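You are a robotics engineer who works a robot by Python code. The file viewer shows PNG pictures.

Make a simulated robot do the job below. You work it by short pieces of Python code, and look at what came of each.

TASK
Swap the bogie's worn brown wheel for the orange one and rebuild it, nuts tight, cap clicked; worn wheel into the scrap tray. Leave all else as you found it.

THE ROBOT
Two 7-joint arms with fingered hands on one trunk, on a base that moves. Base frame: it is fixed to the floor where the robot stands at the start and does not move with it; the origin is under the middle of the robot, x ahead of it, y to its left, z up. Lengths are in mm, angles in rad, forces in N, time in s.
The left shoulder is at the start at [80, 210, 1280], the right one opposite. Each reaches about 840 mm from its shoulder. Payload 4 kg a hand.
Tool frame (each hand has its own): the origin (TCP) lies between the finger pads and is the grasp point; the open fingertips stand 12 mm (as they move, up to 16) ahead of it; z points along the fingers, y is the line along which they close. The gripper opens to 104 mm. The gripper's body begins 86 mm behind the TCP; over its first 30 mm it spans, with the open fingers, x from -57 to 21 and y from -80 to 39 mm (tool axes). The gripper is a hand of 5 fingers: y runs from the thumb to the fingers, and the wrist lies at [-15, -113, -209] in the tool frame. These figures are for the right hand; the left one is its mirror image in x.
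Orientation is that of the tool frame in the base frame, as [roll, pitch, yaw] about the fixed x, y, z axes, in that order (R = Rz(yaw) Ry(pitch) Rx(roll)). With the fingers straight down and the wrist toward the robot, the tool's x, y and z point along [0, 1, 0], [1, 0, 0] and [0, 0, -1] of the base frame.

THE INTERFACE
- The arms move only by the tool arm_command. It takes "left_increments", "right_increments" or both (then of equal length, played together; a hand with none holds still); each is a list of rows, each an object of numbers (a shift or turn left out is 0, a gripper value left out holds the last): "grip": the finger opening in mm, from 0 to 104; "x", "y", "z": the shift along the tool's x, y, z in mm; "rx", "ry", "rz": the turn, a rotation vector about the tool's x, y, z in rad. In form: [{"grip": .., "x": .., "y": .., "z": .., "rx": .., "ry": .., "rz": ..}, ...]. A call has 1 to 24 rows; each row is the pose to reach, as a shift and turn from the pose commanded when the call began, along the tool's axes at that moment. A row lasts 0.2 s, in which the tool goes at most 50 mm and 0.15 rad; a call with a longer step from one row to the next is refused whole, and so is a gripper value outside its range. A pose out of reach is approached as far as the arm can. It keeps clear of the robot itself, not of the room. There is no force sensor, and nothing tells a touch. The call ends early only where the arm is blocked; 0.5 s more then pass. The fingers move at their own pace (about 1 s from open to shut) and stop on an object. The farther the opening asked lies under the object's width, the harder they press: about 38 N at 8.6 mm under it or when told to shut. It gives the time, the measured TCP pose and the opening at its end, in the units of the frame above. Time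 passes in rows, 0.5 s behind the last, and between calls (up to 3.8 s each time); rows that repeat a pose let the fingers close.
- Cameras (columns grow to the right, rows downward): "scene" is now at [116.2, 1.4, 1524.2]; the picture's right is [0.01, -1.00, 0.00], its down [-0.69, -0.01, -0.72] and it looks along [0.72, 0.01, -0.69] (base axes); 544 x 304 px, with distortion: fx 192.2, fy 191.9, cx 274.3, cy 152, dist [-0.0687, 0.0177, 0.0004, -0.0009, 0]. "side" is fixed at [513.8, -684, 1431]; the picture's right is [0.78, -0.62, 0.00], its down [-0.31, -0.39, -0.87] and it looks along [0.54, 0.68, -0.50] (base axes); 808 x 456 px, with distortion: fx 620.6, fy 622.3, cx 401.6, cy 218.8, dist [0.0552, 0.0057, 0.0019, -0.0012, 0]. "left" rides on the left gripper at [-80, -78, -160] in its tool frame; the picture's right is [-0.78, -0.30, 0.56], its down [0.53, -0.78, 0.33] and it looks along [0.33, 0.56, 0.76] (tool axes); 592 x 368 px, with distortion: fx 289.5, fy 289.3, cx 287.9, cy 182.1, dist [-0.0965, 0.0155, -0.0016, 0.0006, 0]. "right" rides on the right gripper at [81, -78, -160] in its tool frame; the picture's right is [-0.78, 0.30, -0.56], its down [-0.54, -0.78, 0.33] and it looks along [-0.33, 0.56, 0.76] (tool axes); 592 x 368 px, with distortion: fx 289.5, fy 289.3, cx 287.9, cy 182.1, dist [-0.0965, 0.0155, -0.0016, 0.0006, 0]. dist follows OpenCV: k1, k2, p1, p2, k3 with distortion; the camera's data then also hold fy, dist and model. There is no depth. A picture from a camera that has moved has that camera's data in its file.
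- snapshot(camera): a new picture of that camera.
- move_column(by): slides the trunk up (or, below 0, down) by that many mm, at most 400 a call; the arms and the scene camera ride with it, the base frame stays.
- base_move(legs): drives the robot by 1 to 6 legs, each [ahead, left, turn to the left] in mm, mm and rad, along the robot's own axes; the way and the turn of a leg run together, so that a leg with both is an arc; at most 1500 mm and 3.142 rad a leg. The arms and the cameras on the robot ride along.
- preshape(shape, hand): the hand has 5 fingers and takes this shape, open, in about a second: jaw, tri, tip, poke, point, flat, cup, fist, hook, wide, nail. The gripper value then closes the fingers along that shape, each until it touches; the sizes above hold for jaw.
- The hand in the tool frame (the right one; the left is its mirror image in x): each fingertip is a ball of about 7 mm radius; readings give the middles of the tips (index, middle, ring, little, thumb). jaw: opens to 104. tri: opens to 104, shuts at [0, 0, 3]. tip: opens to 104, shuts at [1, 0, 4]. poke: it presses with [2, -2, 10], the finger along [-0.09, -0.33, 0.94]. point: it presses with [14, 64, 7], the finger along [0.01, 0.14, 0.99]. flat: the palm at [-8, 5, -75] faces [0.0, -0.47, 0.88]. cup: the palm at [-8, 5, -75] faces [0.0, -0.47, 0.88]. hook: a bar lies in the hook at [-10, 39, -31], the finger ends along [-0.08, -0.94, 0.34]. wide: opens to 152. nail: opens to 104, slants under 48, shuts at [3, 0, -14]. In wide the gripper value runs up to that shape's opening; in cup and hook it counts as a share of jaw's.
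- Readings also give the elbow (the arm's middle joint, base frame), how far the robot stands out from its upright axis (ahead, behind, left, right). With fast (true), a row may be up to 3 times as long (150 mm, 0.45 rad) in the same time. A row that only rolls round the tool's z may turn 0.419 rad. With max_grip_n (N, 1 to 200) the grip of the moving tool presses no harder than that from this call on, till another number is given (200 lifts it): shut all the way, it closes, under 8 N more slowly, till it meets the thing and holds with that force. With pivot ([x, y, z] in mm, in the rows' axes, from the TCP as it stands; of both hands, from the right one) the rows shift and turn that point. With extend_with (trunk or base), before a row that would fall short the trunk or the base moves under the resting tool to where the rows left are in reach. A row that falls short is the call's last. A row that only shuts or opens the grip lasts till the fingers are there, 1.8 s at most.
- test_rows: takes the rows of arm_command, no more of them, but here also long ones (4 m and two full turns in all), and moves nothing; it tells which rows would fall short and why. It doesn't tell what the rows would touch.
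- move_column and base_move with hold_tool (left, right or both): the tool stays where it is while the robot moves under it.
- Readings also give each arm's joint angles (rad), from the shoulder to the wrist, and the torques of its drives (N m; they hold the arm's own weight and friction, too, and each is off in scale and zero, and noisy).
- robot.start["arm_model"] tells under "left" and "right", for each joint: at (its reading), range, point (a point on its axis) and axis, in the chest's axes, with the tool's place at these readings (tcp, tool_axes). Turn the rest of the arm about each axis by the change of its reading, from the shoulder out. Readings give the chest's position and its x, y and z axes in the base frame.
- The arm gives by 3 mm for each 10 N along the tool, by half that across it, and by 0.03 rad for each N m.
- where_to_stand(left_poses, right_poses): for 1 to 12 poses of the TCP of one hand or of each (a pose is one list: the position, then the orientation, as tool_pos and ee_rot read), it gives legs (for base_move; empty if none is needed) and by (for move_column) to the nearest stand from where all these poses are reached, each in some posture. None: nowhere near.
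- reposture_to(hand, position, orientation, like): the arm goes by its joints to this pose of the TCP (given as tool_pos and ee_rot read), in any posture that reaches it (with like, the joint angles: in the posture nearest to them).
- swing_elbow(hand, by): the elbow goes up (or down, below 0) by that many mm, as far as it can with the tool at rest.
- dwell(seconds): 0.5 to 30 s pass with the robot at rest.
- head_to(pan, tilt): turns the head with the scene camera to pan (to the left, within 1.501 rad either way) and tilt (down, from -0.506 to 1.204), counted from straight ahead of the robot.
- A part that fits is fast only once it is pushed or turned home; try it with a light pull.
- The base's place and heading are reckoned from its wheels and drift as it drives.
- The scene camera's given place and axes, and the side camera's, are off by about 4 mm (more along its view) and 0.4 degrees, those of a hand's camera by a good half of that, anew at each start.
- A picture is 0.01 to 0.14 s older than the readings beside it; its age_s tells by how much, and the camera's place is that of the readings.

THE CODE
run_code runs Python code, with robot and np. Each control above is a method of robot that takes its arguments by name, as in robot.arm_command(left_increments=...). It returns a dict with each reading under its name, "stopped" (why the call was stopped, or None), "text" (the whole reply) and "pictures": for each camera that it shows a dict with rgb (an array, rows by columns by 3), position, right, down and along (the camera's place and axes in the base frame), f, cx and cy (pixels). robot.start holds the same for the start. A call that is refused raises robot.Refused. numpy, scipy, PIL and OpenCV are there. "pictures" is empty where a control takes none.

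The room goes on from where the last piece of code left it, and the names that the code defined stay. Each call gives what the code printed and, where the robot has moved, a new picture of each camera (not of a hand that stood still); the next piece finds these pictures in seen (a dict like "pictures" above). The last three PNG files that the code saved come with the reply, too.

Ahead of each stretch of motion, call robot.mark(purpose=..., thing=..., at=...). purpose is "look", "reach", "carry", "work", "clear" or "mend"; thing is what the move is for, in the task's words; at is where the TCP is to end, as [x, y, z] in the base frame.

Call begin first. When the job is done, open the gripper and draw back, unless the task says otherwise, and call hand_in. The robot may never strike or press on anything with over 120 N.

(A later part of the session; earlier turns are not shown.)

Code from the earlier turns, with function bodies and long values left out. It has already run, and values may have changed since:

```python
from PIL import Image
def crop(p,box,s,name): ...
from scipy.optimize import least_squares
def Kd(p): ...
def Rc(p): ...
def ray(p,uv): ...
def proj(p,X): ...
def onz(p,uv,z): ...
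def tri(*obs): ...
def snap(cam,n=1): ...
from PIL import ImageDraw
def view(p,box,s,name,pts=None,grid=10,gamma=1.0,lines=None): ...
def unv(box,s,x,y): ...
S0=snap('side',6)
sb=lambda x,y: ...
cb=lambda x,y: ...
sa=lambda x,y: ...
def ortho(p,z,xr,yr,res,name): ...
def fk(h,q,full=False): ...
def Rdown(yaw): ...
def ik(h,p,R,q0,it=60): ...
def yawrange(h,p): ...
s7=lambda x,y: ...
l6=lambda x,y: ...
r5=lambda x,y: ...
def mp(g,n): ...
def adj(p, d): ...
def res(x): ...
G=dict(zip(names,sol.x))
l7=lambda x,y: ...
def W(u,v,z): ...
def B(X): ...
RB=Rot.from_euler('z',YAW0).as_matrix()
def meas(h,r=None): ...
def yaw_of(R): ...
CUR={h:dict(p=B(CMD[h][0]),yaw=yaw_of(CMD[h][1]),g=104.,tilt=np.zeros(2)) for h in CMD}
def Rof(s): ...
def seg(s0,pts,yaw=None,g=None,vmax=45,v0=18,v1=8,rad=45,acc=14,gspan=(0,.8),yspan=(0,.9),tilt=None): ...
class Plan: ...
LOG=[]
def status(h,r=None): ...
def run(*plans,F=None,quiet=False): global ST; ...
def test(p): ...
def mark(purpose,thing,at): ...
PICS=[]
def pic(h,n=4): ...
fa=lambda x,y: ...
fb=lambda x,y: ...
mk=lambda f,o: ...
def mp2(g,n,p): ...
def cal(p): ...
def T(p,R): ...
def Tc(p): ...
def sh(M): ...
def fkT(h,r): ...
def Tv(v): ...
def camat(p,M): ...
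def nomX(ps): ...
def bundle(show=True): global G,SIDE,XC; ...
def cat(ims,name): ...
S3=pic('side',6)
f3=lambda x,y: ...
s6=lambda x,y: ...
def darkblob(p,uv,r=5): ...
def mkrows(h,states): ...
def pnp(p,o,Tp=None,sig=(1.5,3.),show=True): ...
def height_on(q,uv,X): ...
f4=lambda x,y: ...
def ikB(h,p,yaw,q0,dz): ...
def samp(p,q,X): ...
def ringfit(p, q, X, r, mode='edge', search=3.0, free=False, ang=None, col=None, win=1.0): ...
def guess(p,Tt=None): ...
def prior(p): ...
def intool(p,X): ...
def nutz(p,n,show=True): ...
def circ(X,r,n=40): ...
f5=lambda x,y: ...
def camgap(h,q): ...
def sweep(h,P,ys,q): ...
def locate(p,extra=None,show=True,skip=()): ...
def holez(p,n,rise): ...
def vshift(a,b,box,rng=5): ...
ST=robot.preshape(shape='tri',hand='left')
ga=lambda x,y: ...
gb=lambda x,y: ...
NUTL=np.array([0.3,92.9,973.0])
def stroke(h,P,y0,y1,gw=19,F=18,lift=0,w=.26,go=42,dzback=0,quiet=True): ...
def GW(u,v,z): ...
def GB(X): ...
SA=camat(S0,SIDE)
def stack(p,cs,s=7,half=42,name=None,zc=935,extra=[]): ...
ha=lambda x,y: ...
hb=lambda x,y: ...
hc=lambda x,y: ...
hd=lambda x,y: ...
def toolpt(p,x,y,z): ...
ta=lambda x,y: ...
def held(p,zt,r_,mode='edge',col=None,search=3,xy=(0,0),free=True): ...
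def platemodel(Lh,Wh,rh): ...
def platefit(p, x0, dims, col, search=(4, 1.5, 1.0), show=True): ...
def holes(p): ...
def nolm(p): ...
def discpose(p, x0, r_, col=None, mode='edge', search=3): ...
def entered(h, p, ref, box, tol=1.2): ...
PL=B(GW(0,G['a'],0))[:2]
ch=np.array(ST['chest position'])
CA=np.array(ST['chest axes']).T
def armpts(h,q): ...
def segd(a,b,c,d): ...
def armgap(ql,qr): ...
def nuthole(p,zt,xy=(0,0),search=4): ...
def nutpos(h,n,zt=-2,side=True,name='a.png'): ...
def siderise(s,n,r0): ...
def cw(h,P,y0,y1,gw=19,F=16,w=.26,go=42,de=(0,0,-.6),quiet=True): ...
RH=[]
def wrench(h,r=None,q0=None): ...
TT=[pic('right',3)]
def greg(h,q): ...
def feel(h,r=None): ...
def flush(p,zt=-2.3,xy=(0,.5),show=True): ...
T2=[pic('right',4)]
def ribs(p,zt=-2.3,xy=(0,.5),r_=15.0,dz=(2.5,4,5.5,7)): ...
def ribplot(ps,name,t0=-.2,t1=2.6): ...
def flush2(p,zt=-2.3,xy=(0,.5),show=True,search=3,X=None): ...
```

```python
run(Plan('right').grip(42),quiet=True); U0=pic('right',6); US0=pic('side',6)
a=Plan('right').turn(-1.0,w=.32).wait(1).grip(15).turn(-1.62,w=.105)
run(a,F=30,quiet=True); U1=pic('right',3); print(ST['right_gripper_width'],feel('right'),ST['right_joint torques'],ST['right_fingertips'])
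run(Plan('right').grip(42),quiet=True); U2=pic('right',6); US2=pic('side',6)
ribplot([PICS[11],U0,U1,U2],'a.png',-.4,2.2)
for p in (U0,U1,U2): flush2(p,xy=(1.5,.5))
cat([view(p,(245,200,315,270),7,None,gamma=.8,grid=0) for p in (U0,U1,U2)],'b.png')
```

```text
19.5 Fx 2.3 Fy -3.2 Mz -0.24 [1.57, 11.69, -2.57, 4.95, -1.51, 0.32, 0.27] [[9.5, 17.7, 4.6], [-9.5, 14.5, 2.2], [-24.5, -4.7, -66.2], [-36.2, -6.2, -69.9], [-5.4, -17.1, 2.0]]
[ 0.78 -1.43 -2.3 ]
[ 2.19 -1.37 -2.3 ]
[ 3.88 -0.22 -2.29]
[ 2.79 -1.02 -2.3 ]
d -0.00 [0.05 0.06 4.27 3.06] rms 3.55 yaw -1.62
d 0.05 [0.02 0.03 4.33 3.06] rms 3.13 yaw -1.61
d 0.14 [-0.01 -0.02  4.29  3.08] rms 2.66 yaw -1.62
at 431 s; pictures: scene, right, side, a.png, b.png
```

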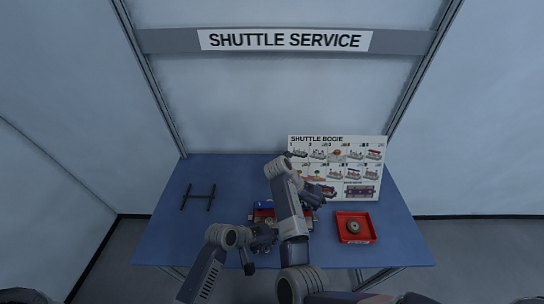

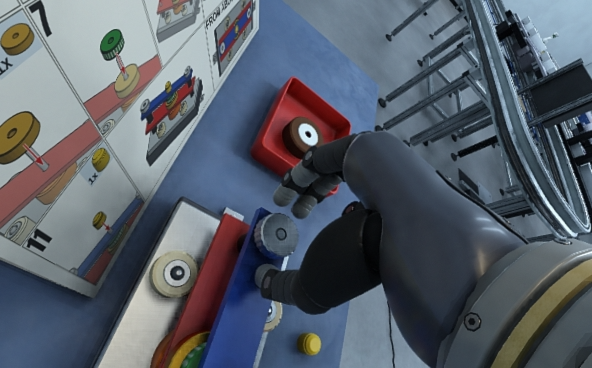

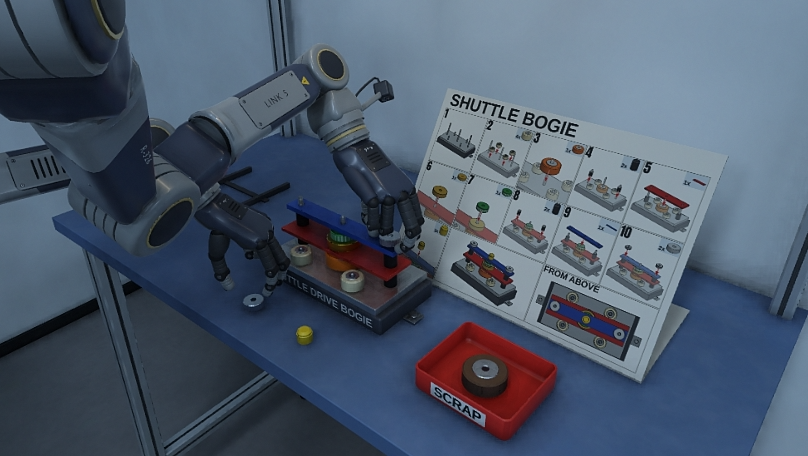

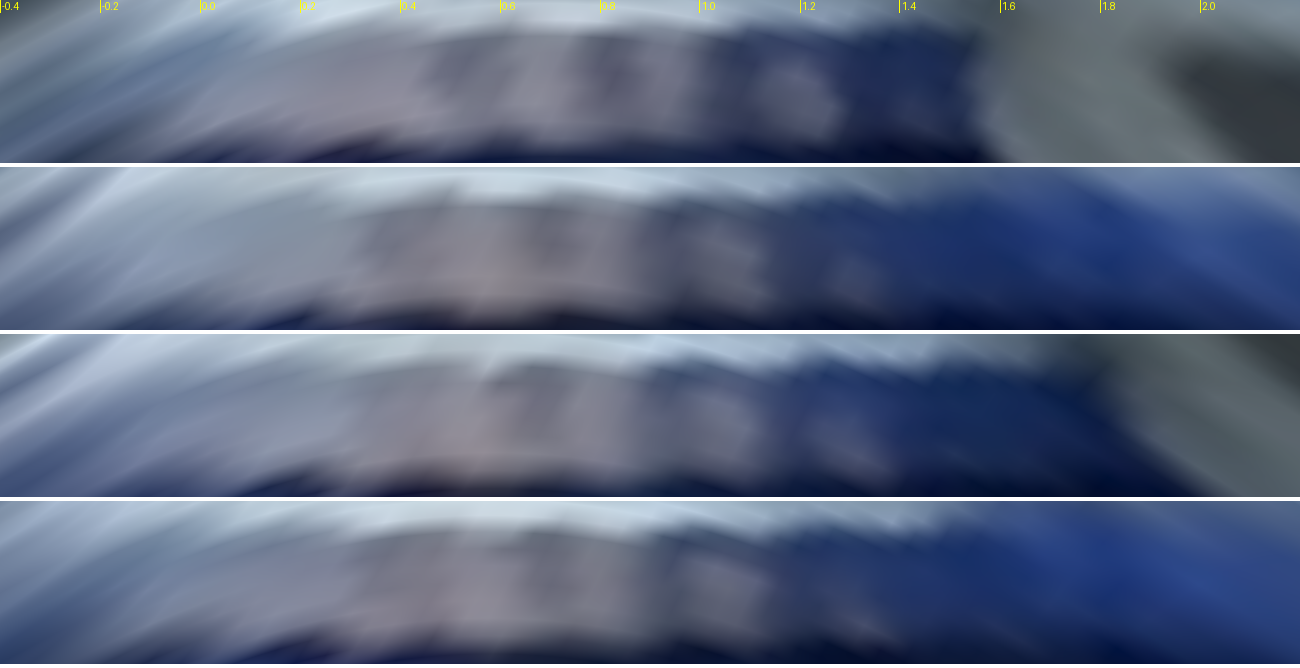

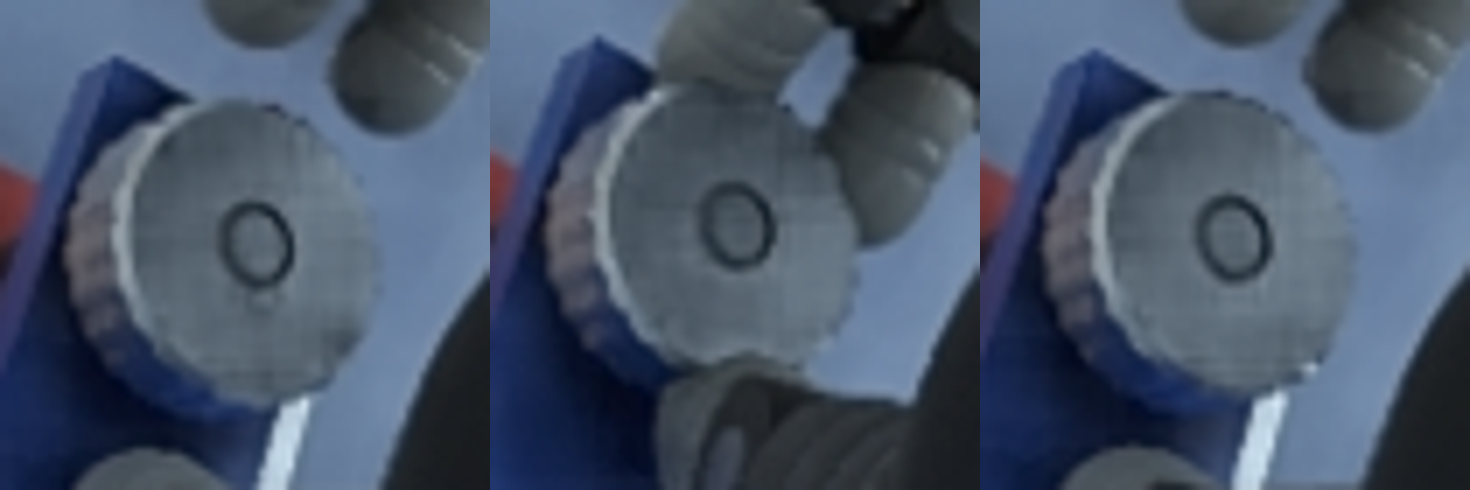

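```python
qr=np.array(ST['right_joint angles']); ql=np.array(ST['left_joint angles'])
QL=[np.array(l[2]['left_joint angles']) for l in LOG if l[0]=='left' and np.linalg.norm(l[1]['p']-NUTL)<9]
q=ql; QS=[]
for y in np.r_[np.arange(-1,-1.3,-.25),np.arange(-1.25,1.5,.3)]:
    q,ok=ikB('left',NUTL,y,q,0); QS.append(q)
q0=np.array([-0.803,-0.356,0.333,1.836,-0.239,-0.939,0.6])
for y in (0,.3,.6,.8,1.0):
    q,ok=ikB('right',(-135,-48,897),y,q0,0); A=armpts('right',q)
    print(y,ok,min(armgap(x,q)[0] for x in QL+QS),camgap('right',q),q.round(2))
print(proj(SA,mp(G,'nutL')))
for y in (0,.3,.6,.8,1.0):
    q,ok=ikB('right',(-135,-48,897),y,q0,0); x,R,pts,axs=fk('right',q,True); print(y,[proj(SA,ch+CA@pts[k])[0].round() for k in (3,5)],proj(SA,W(-135,-48,897))[0].round())
Lq1=nolm(pic('left'))
for zt in (22.5,24,25.5): nuthole(Lq1,zt)
```

```text
0 True (96, 'fore', 'cam') (76.0, 84.7) [-0.83 -0.24  0.2   1.81 -0.37 -1.07  0.73]
0.3 True (115, 'fore', 'cam') (98.2, 57.5) [-0.91 -0.28  0.38  1.83 -0.07 -0.94  0.3 ]
0.6 True (141, 'fore', 'cam') (111.8, 21.0) [-1.04 -0.29  0.6   1.81  0.27 -0.93 -0.19]
0.8 True (159, 'fore', 'cam') (113.6, -5.9) [-1.15 -0.27  0.77  1.77  0.48 -0.99 -0.5 ]
1.0 True (176, 'fore', 'cam') (108.7, -33.6) [-1.27 -0.24  0.96  1.72  0.63 -1.1  -0.78]
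[[299.88 196.29]]
0 [array([ 76., 476.]), array([218., 215.])] [303. 313.]
0.3 [array([ 77., 487.]), array([246., 222.])] [303. 313.]
0.6 [array([ 92., 485.]), array([278., 223.])] [303. 313.]
0.8 [array([107., 476.]), array([300., 222.])] [303. 313.]
1.0 [array([121., 461.]), array([322., 218.])] [303. 313.]
hole: tool [-2.72  3.1  22.51] B [-132.52   67.66  866.15] bogie [-129.31   66.61  866.15] r 4.35 frac 0.97
hole: tool [-2.09  3.77 24.01] B [-131.63   67.44  864.65] bogie [-128.42   66.39  864.65] r 4.38 frac 0.97
hole: tool [-1.47  4.44 25.52] B [-130.74   67.21  863.15] bogie [-127.53   66.16  863.15] r 4.41 frac 0.97
at 431 s; pictures: none, as the robot has not moved
```

```python
LPICK=np.array([-129.5,67.2,862.3])
mark('reach','nuts',LPICK)
run(Plan('left').to(LPICK,vmax=8,v0=6,v1=3,acc=2).wait(1).grip(19),F=10)
Lq2=nolm(pic('left')); f=nuthole(Lq2,-2.2)
def both(a,b):
    n=max(len(a.rows),len(b.rows)); a.wait(n-len(a.rows)); b.wait(n-len(b.rows))
    ql=np.array(ST['left_joint angles']); qr=np.array(ST['right_joint angles']); out=[]
    for x,y in zip(a.rows,b.rows):
        ql,o1=ikB('left',x['p'],x['yaw'],ql,0); qr,o2=ikB('right',y['p'],y['yaw'],qr,0); g=armgap(ql,qr)
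        kn=np.linalg.norm((x['p']+[50*np.cos(x['yaw']),50*np.sin(x['yaw']),70])-(y['p']+[50*np.cos(y['yaw']),50*np.sin(y['yaw']),70]))
        out.append(g[0]); print(x['p'].round(),round(x['yaw'],2),y['p'].round(),round(y['yaw'],2),g[:2],'knuckles',round(kn),'' if o1 and o2 else '!')
ct=intool(Lq2,f['c'])
NHL=np.array([PL[0]-ct[1]+2.0,PL[1]-ct[0]+.3,990.3]); print(NHL)
CAPH=np.array([-135.5,-47.5,893.])
R0=CUR['right']['p']
b=Plan('right').to(R0+[0,0,45],(-125,-125,1015),(-135,-75,950),CAPH,yaw=.45,g=40,rad=(25,60,30),vmax=20,v0=12,v1=8,acc=5,yspan=(0,.8))
a=Plan('left').wait(7).to(LPICK+[0,10,150],NHL+[-6,0,18],NHL,yaw=0,rad=(70,12),v0=12,v1=4,acc=10,yspan=(.2,.9)).wait(1)
both(a,b)
view(Lq2,(240,170,360,290),6,'a.png',gamma=.8,grid=0,pts=f['pts'][::3])
```

```text
left at [-130.24   67.26  863.4 ] err [-0.74  0.06  1.1 ] yaw -1.0 roterr mrad [-2.42  0.82  3.21] w 25.6 t 434.3
   tips [[-8.6, 19.0, 3.6], [9.1, 17.7, 3.2], [25.2, -6.3, -65.1], [35.7, -7.2, -69.7], [0.1, -20.0, 2.0]] 
   q [-0.316, -0.094, 0.03, 1.595, 0.476, -1.028, -0.85] tq [0.16, 4.73, 0.11, 6.73, 0.59, 0.54, 0.01] chest z 1369.9
hole: tool [-1.03  0.64 -2.2 ] B [-130.54   65.86  865.48] bogie [-127.33   64.81  865.48] r 4.29 frac 1.00
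[ -1.81  94.2  990.3 ]
[-130.   67.  862.] -1.0 [ -4. -93. 983.] -1.48 [(164, 'cam', 'fore'), (180, 'cam', 'upper')] knuckles 231 
[-130.   67.  862.] -1.0 [ -4. -93. 997.] -1.35 [(167, 'cam', 'fore'), (184, 'cam', 'upper')] knuckles 241 
[-130.   67.  862.] -1.0 [ -10.  -95. 1011.] -1.21 [(172, 'cam', 'fore'), (191, 'cam', 'upper')] knuckles 249 
[-130.   67.  862.] -1.0 [ -25.  -98. 1017.] -1.08 [(180, 'cam', 'fore'), (207, 'cam', 'upper')] knuckles 250 
[-130.   67.  862.] -1.0 [ -41. -103. 1017.] -0.94 [(193, 'cam', 'fore'), (230, 'cam', 'upper')] knuckles 246 
[-130.   67.  862.] -1.0 [ -57. -107. 1016.] -0.8 [(209, 'cam', 'fore'), (232, 'fore', 'cam')] knuckles 242 
[-130.   67.  862.] -1.0 [ -73. -111. 1016.] -0.67 [(220, 'fore', 'cam'), (220, 'hand', 'cam')] knuckles 237 
[-130.   68.  872.] -1.0 [ -89. -114. 1014.] -0.53 [(209, 'fore', 'cam'), (209, 'hand', 'cam')] knuckles 225 
[-130.   69.  890.] -1.0 [-105. -115. 1010.] -0.39 [(183, 'cam', 'cam'), (198, 'hand', 'cam')] knuckles 206 
[-130.   71.  917.] -0.9 [-119. -113. 1002.] -0.26 [(145, 'cam', 'cam'), (182, 'hand', 'cam')] knuckles 181 
[-129.   73.  952.] -0.77 [-128. -106.  991.] -0.12 [(104, 'cam', 'cam'), (161, 'hand', 'cam')] knuckles 156 
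[-119.   77.  987.] -0.64 [-131.  -96.  978.] 0.01 [(78, 'cam', 'cam'), (149, 'hand', 'cam')] knuckles 143 
[ -90.   82. 1008.] -0.51 [-133.  -86.  965.] 0.15 [(85, 'cam', 'cam'), (160, 'hand', 'cam')] knuckles 149 
[ -54.   88. 1010.] -0.38 [-134.  -77.  951.] 0.29 [(115, 'cam', 'cam'), (175, 'cam', 'hand')] knuckles 165 
[ -26.   92. 1009.] -0.25 [-135.  -69.  937.] 0.42 [(151, 'cam', 'cam'), (186, 'cam', 'hand')] knuckles 184 
[  -8.   94. 1004.] -0.12 [-135.  -61.  922.] 0.45 [(174, 'cam', 'cam'), (193, 'cam', 'hand')] knuckles 201 
[ -3.  94. 993.] 0.0 [-135.  -55.  909.] 0.45 [(184, 'cam', 'cam'), (191, 'fore', 'cam')] knuckles 206 
[ -2.  94. 990.] 0.0 [-135.  -50.  899.] 0.45 [(187, 'cam', 'cam'), (190, 'fore', 'cam')] knuckles 207 
[ -2.  94. 990.] 0.0 [-136.  -48.  893.] 0.45 [(190, 'cam', 'cam'), (191, 'fore', 'cam')] knuckles 208
at 434 s; pictures: scene, left, side, a.png
```

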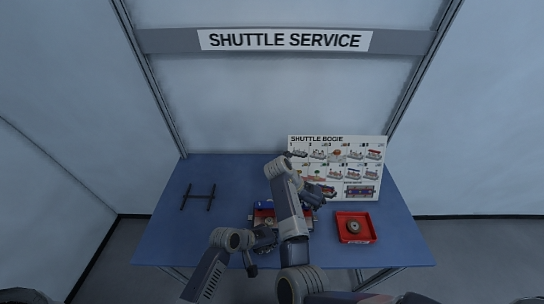

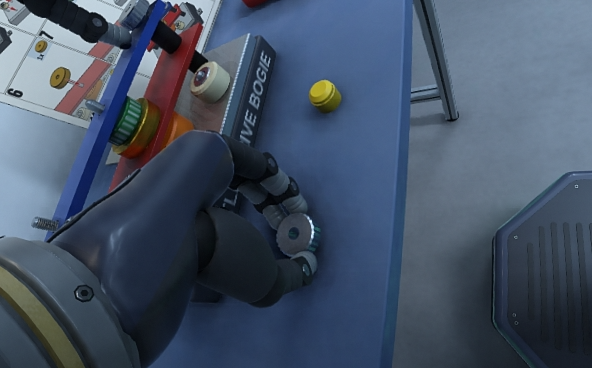

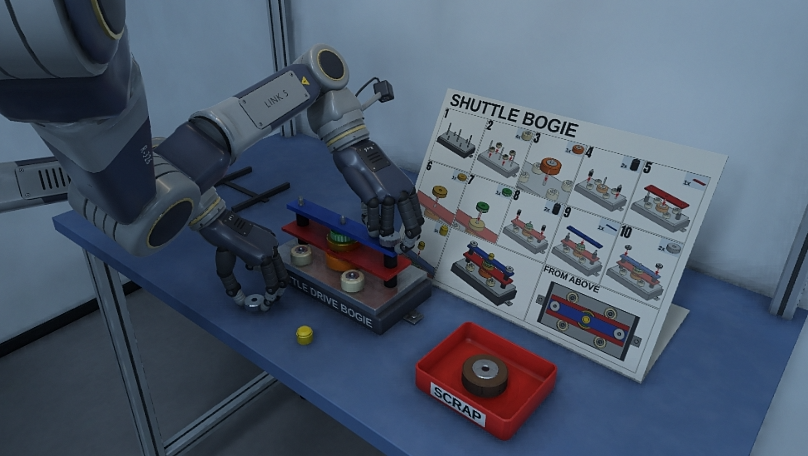

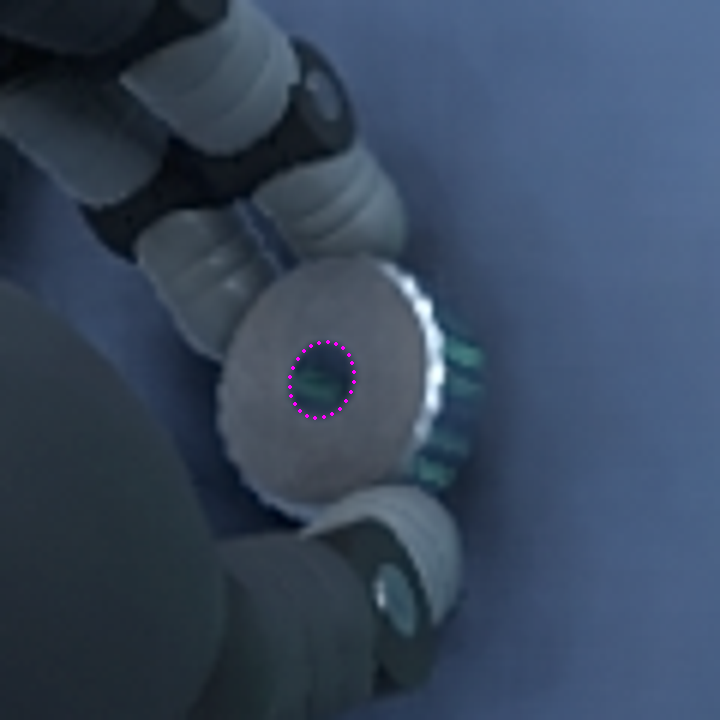

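```python
b=Plan('right').to(R0+[0,-3,45],(-100,-165,1015),(-135,-120,950),CAPH,yaw=.45,g=40,rad=(25,60,40),vmax=22,v0=12,v1=8,acc=5,yspan=(0,.75))
a=Plan('left').wait(5).to(LPICK+[0,30,150],NHL+[-6,2,18],NHL,yaw=0,rad=(70,12),v0=12,v1=4,acc=10,yspan=(.4,.95)).wait(1)
both(a,b)
```

```text
[-130.   67.  862.] -1.0 [ -4. -94. 982.] -1.48 [(164, 'cam', 'fore'), (180, 'cam', 'upper')] knuckles 231 
[-130.   67.  862.] -1.0 [ -4. -94. 995.] -1.34 [(167, 'cam', 'fore'), (184, 'cam', 'upper')] knuckles 241 
[-130.   67.  862.] -1.0 [  -9.  -99. 1011.] -1.21 [(173, 'cam', 'fore'), (191, 'cam', 'upper')] knuckles 252 
[-130.   67.  862.] -1.0 [ -21. -109. 1017.] -1.07 [(184, 'cam', 'fore'), (207, 'cam', 'upper')] knuckles 258 
[-130.   67.  862.] -1.0 [ -35. -119. 1017.] -0.93 [(199, 'cam', 'fore'), (231, 'cam', 'upper')] knuckles 259 
[-130.   69.  870.] -1.0 [ -49. -129. 1016.] -0.79 [(215, 'cam', 'fore'), (248, 'hand', 'cam')] knuckles 256 
[-130.   72.  884.] -1.0 [ -64. -138. 1015.] -0.65 [(232, 'cam', 'fore'), (238, 'hand', 'cam')] knuckles 250 
[-130.   76.  904.] -1.0 [ -79. -146. 1012.] -0.52 [(218, 'cam', 'cam'), (228, 'hand', 'cam')] knuckles 241 
[-130.   81.  931.] -1.0 [ -94. -151. 1006.] -0.38 [(197, 'cam', 'cam'), (220, 'hand', 'cam')] knuckles 228 
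[-128.   87.  960.] -1.0 [-108. -150.  996.] -0.24 [(181, 'cam', 'cam'), (212, 'hand', 'cam')] knuckles 214 
[-120.   92.  987.] -0.89 [-117. -143.  983.] -0.1 [(163, 'cam', 'cam'), (204, 'hand', 'cam')] knuckles 202 
[ -98.   96. 1006.] -0.75 [-124. -134.  970.] 0.04 [(150, 'cam', 'cam'), (206, 'hand', 'cam')] knuckles 197 
[ -70.   97. 1010.] -0.61 [-129. -123.  957.] 0.17 [(148, 'cam', 'cam'), (219, 'hand', 'cam')] knuckles 197 
[ -41.   96. 1009.] -0.47 [-133. -111.  945.] 0.31 [(159, 'cam', 'cam'), (227, 'cam', 'hand')] knuckles 202 
[ -19.   96. 1009.] -0.33 [-135.  -99.  934.] 0.45 [(177, 'cam', 'cam'), (224, 'cam', 'hand')] knuckles 210 
[  -6.   95. 1001.] -0.19 [-135.  -85.  923.] 0.45 [(181, 'cam', 'cam'), (212, 'cam', 'hand')] knuckles 215 
[ -3.  94. 993.] -0.05 [-135.  -72.  912.] 0.45 [(183, 'cam', 'cam'), (202, 'cam', 'hand')] knuckles 214 
[ -2.  94. 990.] 0.0 [-135.  -60.  903.] 0.45 [(187, 'cam', 'cam'), (196, 'fore', 'cam')] knuckles 211 
[ -2.  94. 990.] 0.0 [-135.  -52.  897.] 0.45 [(188, 'cam', 'cam'), (192, 'fore', 'cam')] knuckles 209 
[ -2.  94. 990.] 0.0 [-136.  -48.  893.] 0.45 [(190, 'cam', 'cam'), (190, 'fore', 'cam')] knuckles 208
at 434 s; pictures: none, as the robot has not moved
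```

```python
mark('carry','nuts',(NHL[0],NHL[1],978))
run(a,b)
Lq3,Sq3l=nutpos('left','nutL',-1.5)
Sr=pic('side',8)
c=proj(SA,mp(G,'nutR'))[0].astype(int)
cat([view(s,(c[0]-20,c[1]-17,c[0]+20,c[1]+23),12,None,gamma=.7,grid=0,lines=[proj(SA,circ(mp(G,'nutR'),14.1))]) for s in [Sr,S0,S3]],'b.png')
```

```text
left at [ -4.43  93.27 992.4 ] err [-2.63 -0.93  2.1 ] yaw 0.0 roterr mrad [ 1.    0.59 -2.8 ] w 22.6 t 438.8
   tips [[-8.6, 19.0, 3.6], [9.4, 16.8, 4.5], [25.0, -4.6, -66.5], [36.8, -5.5, -71.7], [0.3, -20.7, 3.1]] 
   q [-0.421, 0.271, 0.017, 1.669, -0.253, -1.34, 0.391] tq [0.18, 8.48, 0.18, 6.23, -0.29, 0.81, -0.01] chest z 1369.3
right at [-137.25  -46.72  893.4 ] err [-1.75  0.78  0.4 ] yaw 0.45 roterr mrad [ 1.16 -0.1  -0.8 ] w 41.6 t 438.8
   tips [[8.4, 27.5, 3.8], [-8.9, 26.4, 3.1], [-24.8, -6.8, -56.0], [-36.4, -7.8, -61.5], [-0.4, -28.3, 3.5]] 
   q [-1.229, -0.351, 0.637, 1.824, 0.084, -0.901, 0.201] tq [-0.12, 0.37, 1.4, 6.05, -0.21, 0.84, 0.05] chest z 1369.3
pnp tool at [ -3.59  92.36 990.89] res px {'rollL': [0.3, 0.0], 'rollR': [-0.2, -0.1]}
hole (tool z -1.5): off [-0.01 -1.9  16.75] tool [-1.39  0.41 -1.5 ] r 4.21 frac 0.92
with side: off [-0.77 -1.75 17.19] [0.65, 0.65] frac 0.40 tool [-1.24 -0.34 -1.94]
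if on the axis: rise 14.81 [-0.66  1.88] post top in tool [ 0.48  0.43 15.25]
at 439 s; pictures: scene, right, left, side, a.png, b.png
```

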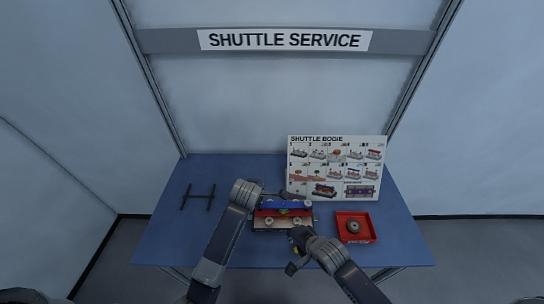

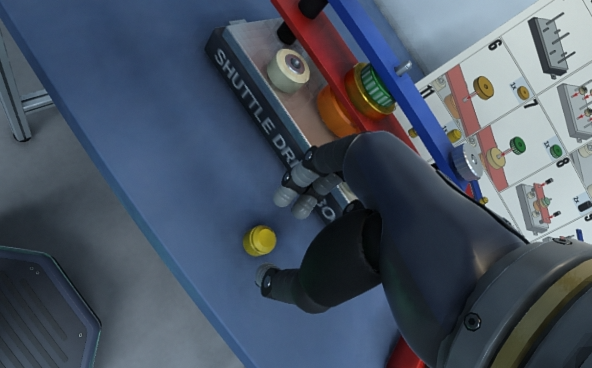

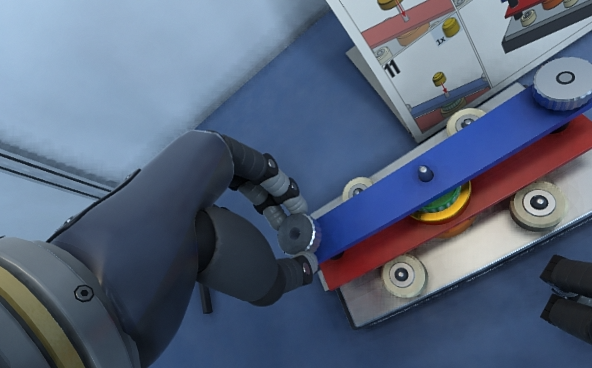

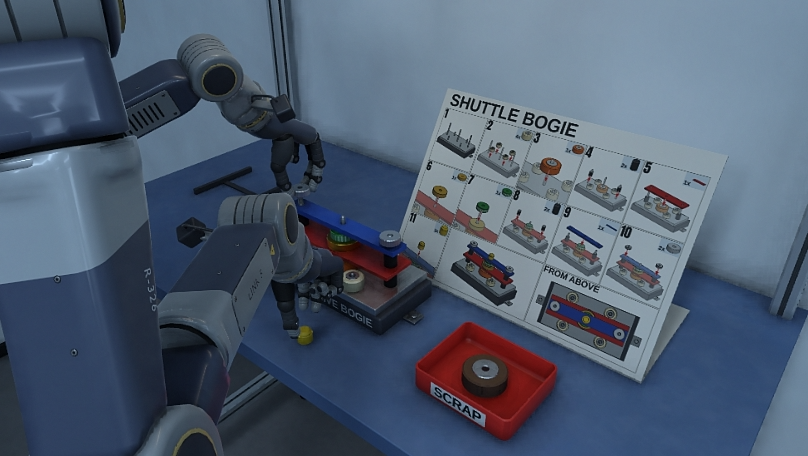

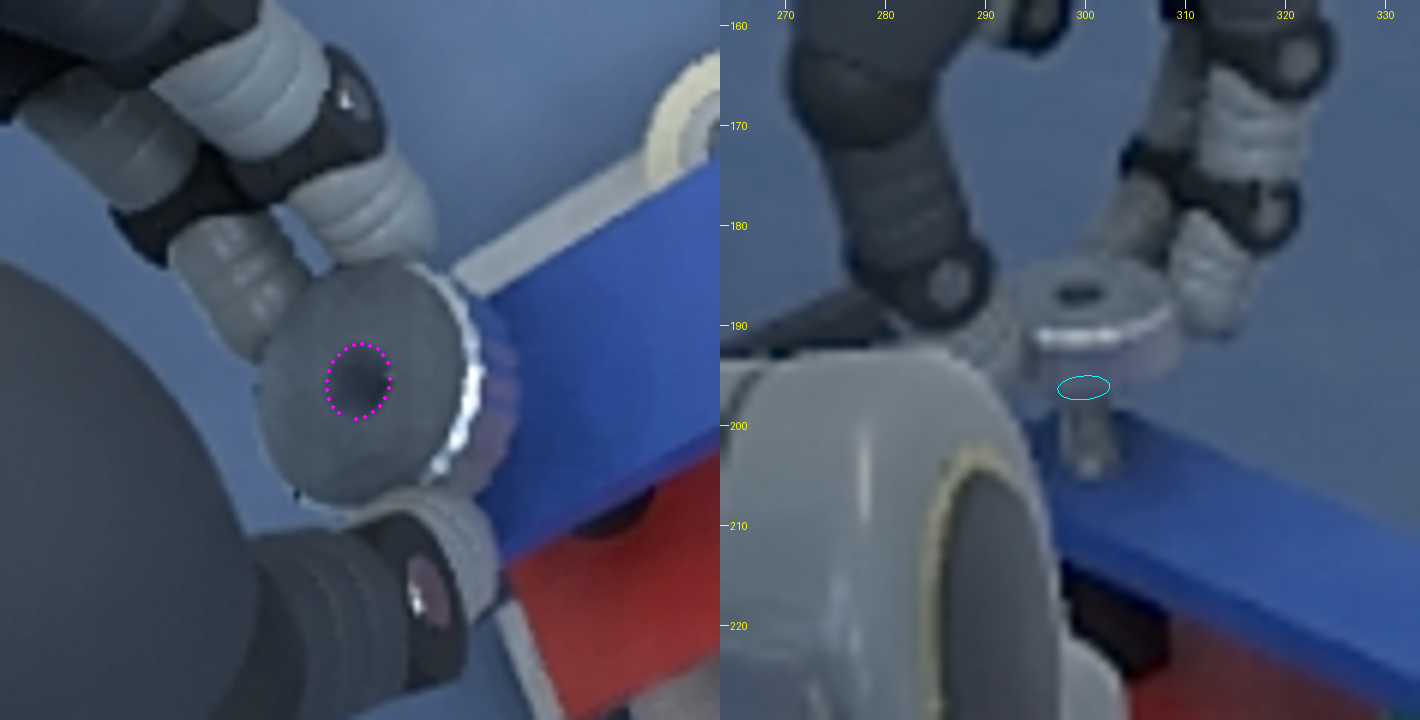

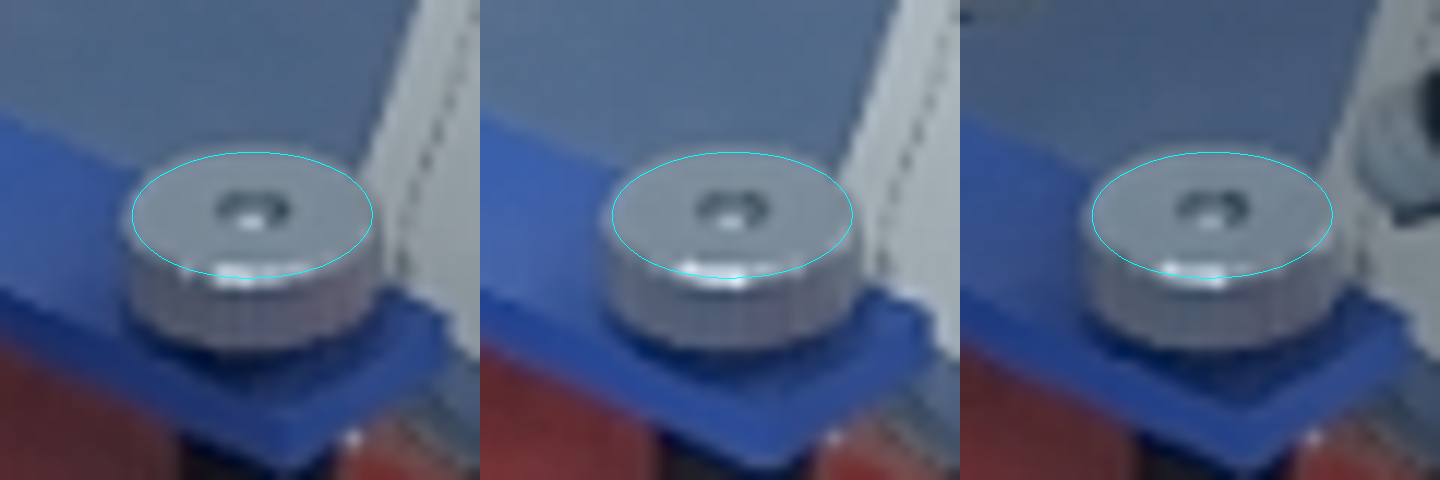

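```python
print('right nut vs start',vshift(Sr,S0,(380,228,399,248),1.5),vshift(Sr,S3,(380,228,399,248),1.5),'plate',vshift(Sr,S0,(385,249,402,258),1.5))
siderise(S0,'nutL',0); siderise(S3,'nutL',0); siderise(Sq3l,'nutL',17)
for i in (42,43,44):
    p=PICS[i]; locate(p); f=ringfit(p,p['fit'],mp(G,'nutL'),3.7,'dark',search=3); print(i,GB(f['c'])-GB(mp(G,'nutL')),f['frac'],intool(p,f['c']))
p=Lq3; f=ringfit(p,p['fit'],mp(G,'nutR'),3.7,'dark',search=3); print('right nut seen from here',GB(f['c'])-GB(mp(G,'nutR')),f['frac'])
print([ (l[1]['p'].round(1),round(float(l[1]['yaw']),2),float(l[1]['g'])) for l in LOG if l[0]=='left' and np.linalg.norm(l[1]['p']-NUTL)<22])
```

```text
right nut vs start (np.float64(-0.17), np.float64(0.95)) (np.float64(0.17), np.float64(0.94)) plate (np.float64(0.43), np.float64(0.93))
side: rise 0.82 [-0.15  0.01] frac 0.40 [299.99 195.81]
side: rise 0.63 [-0.15  0.01] frac 0.50 [300.   195.92]
side: rise 16.22 [-0.93  0.09] frac 0.31 [299.97 186.95]
pnp tool at [ -8.01  90.74 999.4 ] res px {'rollL': [0.0, -0.1]}
42 [ 0.31 -0.19  0.  ] 1.0 [ 5.47  0.72 23.75]
pnp tool at [ -3.2   94.4  973.76] res px {'rollL': [0.3, -0.1], 'rollR': [-0.2, 0.1]}
43 [ 0.94 -0.34  0.  ] 0.9166666666666666 [ 0.01  2.11 -1.89]
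pnp tool at [ -2.77  91.62 974.07] res px {'rollL': [0.1, -0.1], 'rollBL': [-0.0, 0.0]}
44 [-0.13  0.55  0.  ] 1.0 [ 0.99  1.59 -1.56]
right nut seen from here [-0.04  0.03  0.  ] 1.0
[(array([  0.3,  92.9, 973. ]), -1.1, 17.0), (array([  0.3,  92.9, 973. ]), 1.3, 17.0), (array([  0.3,  92.9, 973.6]), 1.45, 19.0), (array([  0.3,  92.9, 974.2]), 1.55, 19.0), (array([  0.3,  92.9, 974.8]), 1.6, 19.0), (array([  0.3,  92.9, 975.2]), 1.45, 19.0), (array([  0.3,  92.9, 975.8]), 1.45, 19.0), (array([  0.3,  92.9, 976.5]), 1.45, 19.0), (array([  0.3,  92.9, 977.1]), 1.45, 19.0), (array([  0.3,  92.9, 981.7]), 1.45, 19.0), (array([  0.3,  92.9, 982. ]), 1.45, 19.0), (array([  0.3,  92.9, 987. ]), 1.45, 19.0), (array([ -1.3,  93.5, 994.8]), 0.0, 40.0), (array([ -1.4,  91.4, 986.5]), 0.0, 10.0), (array([ -1.8,  94.2, 990.3]), 0.0, 19.0)]
at 439 s; pictures: none, as the robot has not moved
```

```python
NHL2=NHL+[.2,1.7,-.8]
run(Plan('left').to(NHL2,vmax=2,v0=2,v1=2,acc=.5))
Lq4,Sq4l=nutpos('left','nutL',-1.5); siderise(Sq4l,'nutL',16)
```

```text
left at [ -2.51  94.07 989.7 ] err [-0.91 -1.83  0.2 ] yaw 0.0 roterr mrad [ 1.    0.59 -2.8 ] w 22.6 t 439.2
   tips [[-8.6, 19.0, 3.6], [9.4, 16.8, 4.5], [25.0, -4.6, -66.5], [36.8, -5.5, -71.7], [0.3, -20.7, 3.1]] 
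   q [-0.417, 0.265, 0.019, 1.669, -0.251, -1.333, 0.387] tq [0.14, 8.24, 0.18, 6.1, -0.3, 0.84, -0.02] chest z 1369.2
pnp tool at [ -3.47  93.49 989.38] res px {'rollL': [0.3, 0.0], 'rollR': [-0.1, -0.0]}
hole (tool z -1.5): off [ 0.14 -0.79 15.24] tool [-1.42  0.45 -1.5 ] r 4.21 frac 0.94
with side: off [-0.5  -0.97 15.98] [0.33, 0.33] frac 0.61 tool [-1.6  -0.19 -2.24]
if on the axis: rise 14.59 [-0.33  0.93] post top in tool [-0.65  0.32 13.73]
side: rise 15.41 [ 0.05 -0.  ] frac 0.62 [299.03 187.51]
at 439 s; pictures: scene, side, a.png
```

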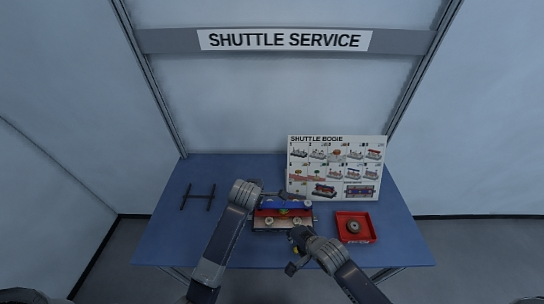

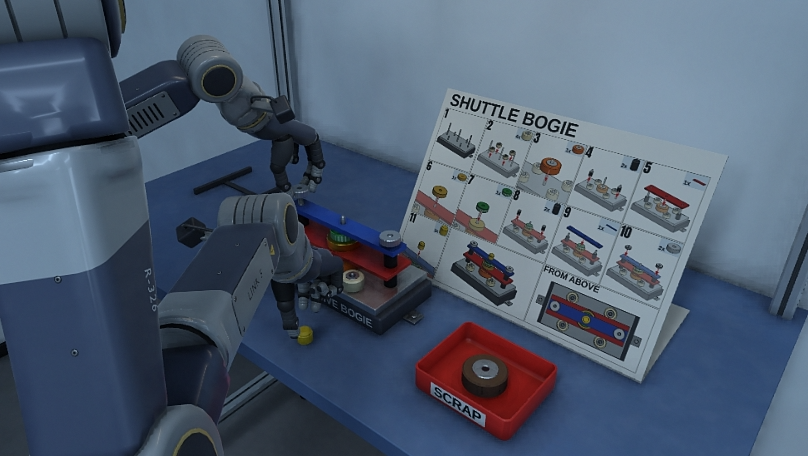

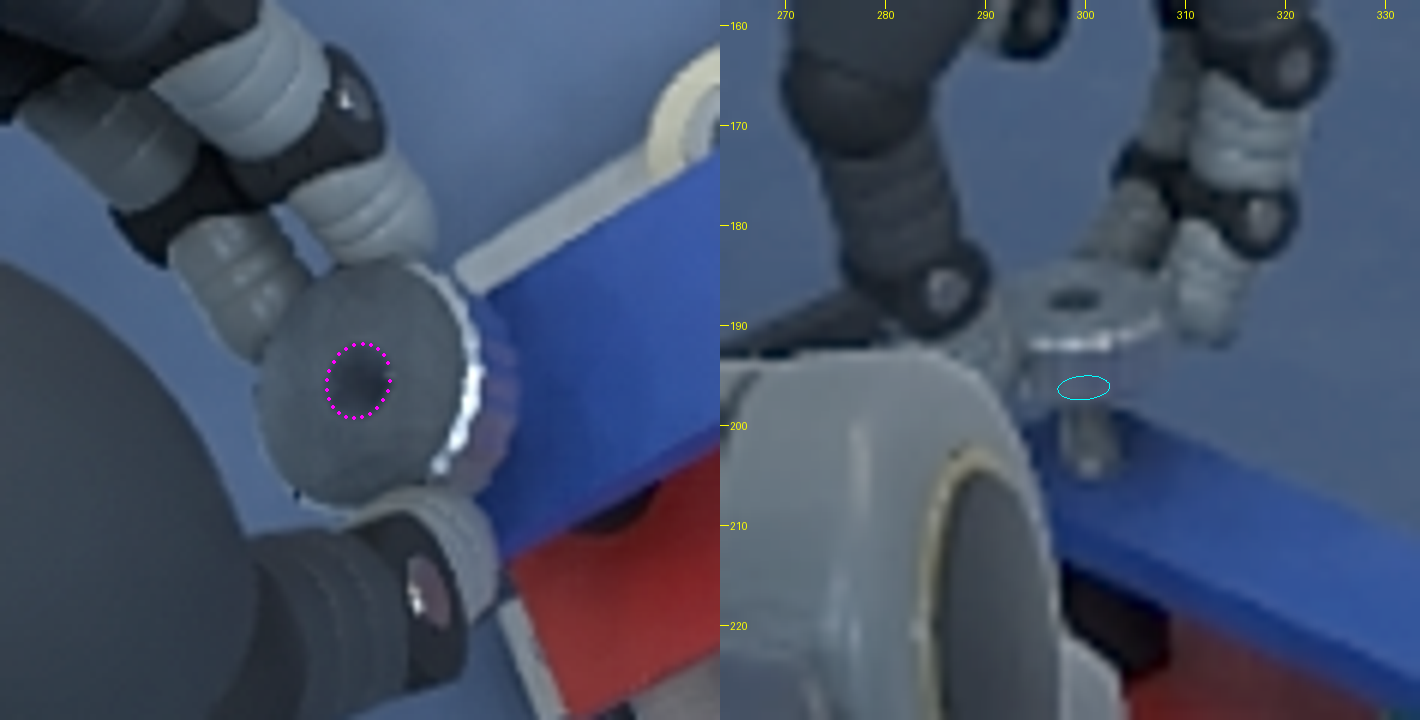

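```python
NHL3=NHL2+[.5,.8,0]
run(Plan('left').to(NHL3+[0,0,-.2],NHL3+[0,0,-9.3],vmax=2,v0=1,v1=2,acc=.4,rad=.2))
print(feel('left')); Lq5,Sq5l=nutpos('left','nutL',-1.5); siderise(Sq5l,'nutL',6)
```

```text
left at [ -1.41  95.36 980.8 ] err [-0.3  -1.33  0.6 ] yaw 0.0 roterr mrad [ 1.01  2.59 -4.8 ] w 22.5 t 440.7
   tips [[-8.6, 19.0, 3.6], [9.4, 16.8, 4.5], [25.0, -4.6, -66.5], [36.8, -5.5, -71.7], [-0.9, -20.6, 3.4]] 
   q [-0.414, 0.255, 0.021, 1.649, -0.248, -1.304, 0.389] tq [0.49, 7.91, 0.37, 6.13, -0.78, 0.83, -0.03] chest z 1369.2
Fx 0.9 Fy 1.7 Mz -0.03
pnp tool at [ -2.51  94.91 980.84] res px {'rollL': [0.2, 0.1], 'rollR': [-0.2, -0.1]}
hole (tool z -1.5): off [0.9  0.26 6.7 ] tool [-1.78  0.25 -1.5 ] r 4.19 frac 1.00
with side: off [-0.49 -0.49  8.75] [0.44, 0.44] frac 0.33 tool [-2.54 -1.13 -3.56]
if on the axis: rise 7.89 [-0.23  0.63] post top in tool [-2.06 -0.64  5.2 ]
side: rise 7.61 [ 0.49 -0.04] frac 0.26 [299.   192.01]
at 441 s; pictures: scene, left, side, a.png
```

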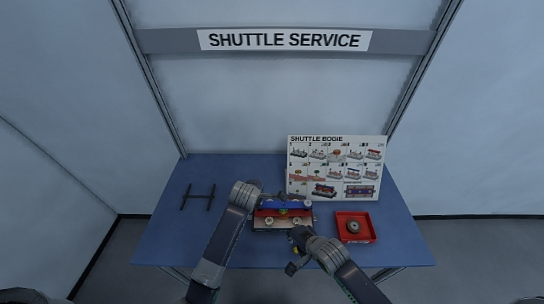

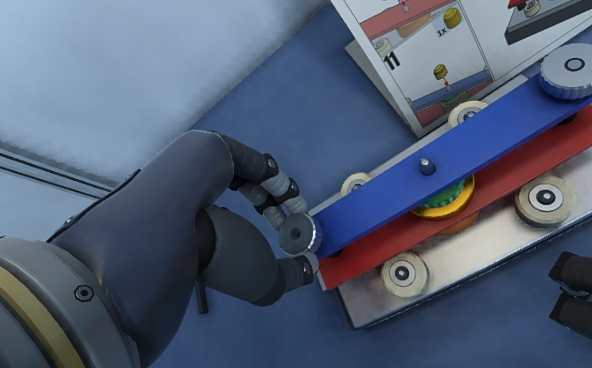

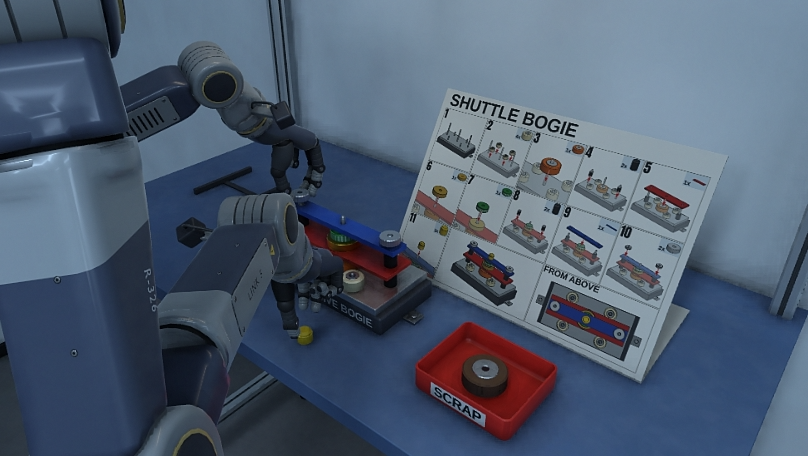

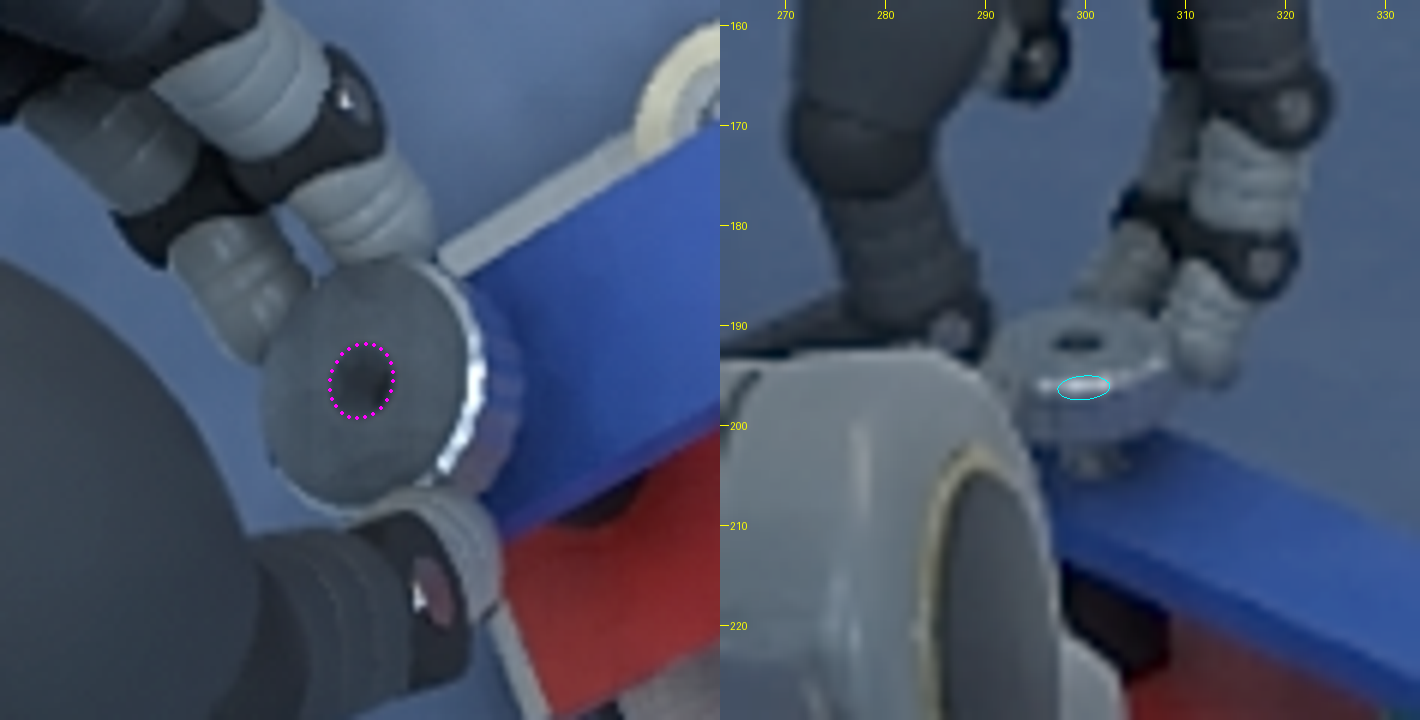

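```python
PNL=np.array([-1.0,94.0,972.8])
mark('work','nuts',PNL)
a=Plan('left').to(NHL3*[1,1,0]+[-.3,-.8,977.8],vmax=1.3,v0=1.3,v1=1.3)
p0=a.last['p'].copy(); p1=PNL+[0,.5,4.7]
for i in range(1,9): a.rows.append(dict(a.last,p=p0+(p1-p0)*i/8,yaw=-1.25*i/8))
run(a,F=14,quiet=True); print(feel('left'),ST['left_gripper_width'],ST['left_fingertips'])
Lq6,Sq6l=nutpos('left','nutL',-2.5); siderise(Sq6l,'nutL',6)
```

```text
Fx -3.3 Fy 1.5 Mz -0.07 21.7 [[-9.3, 18.7, 3.9], [8.1, 16.9, 3.3], [25.0, -4.6, -66.5], [36.8, -5.5, -71.7], [0.0, -18.8, 2.8]]
pnp tool at [ -2.11  93.27 979.42] res px {'rollL': [0.4, -0.1], 'rollR': [-0.4, 0.0]}
hole (tool z -2.5): off [-0.29  0.03  6.29] tool [-1.38 -0.05 -2.51] r 4.27 frac 1.00
with side: off [ 0.22 -0.24  5.29] [0.1, 0.1] frac 0.43 tool [-0.98  0.36 -1.51]
if on the axis: rise 5.91 [-0.05  0.14] post top in tool [-1.15  0.04  3.78]
side: rise 5.19 [-0.16  0.01] frac 0.43 [299.77 193.33]
at 443 s; pictures: scene, left, side, a.png
```

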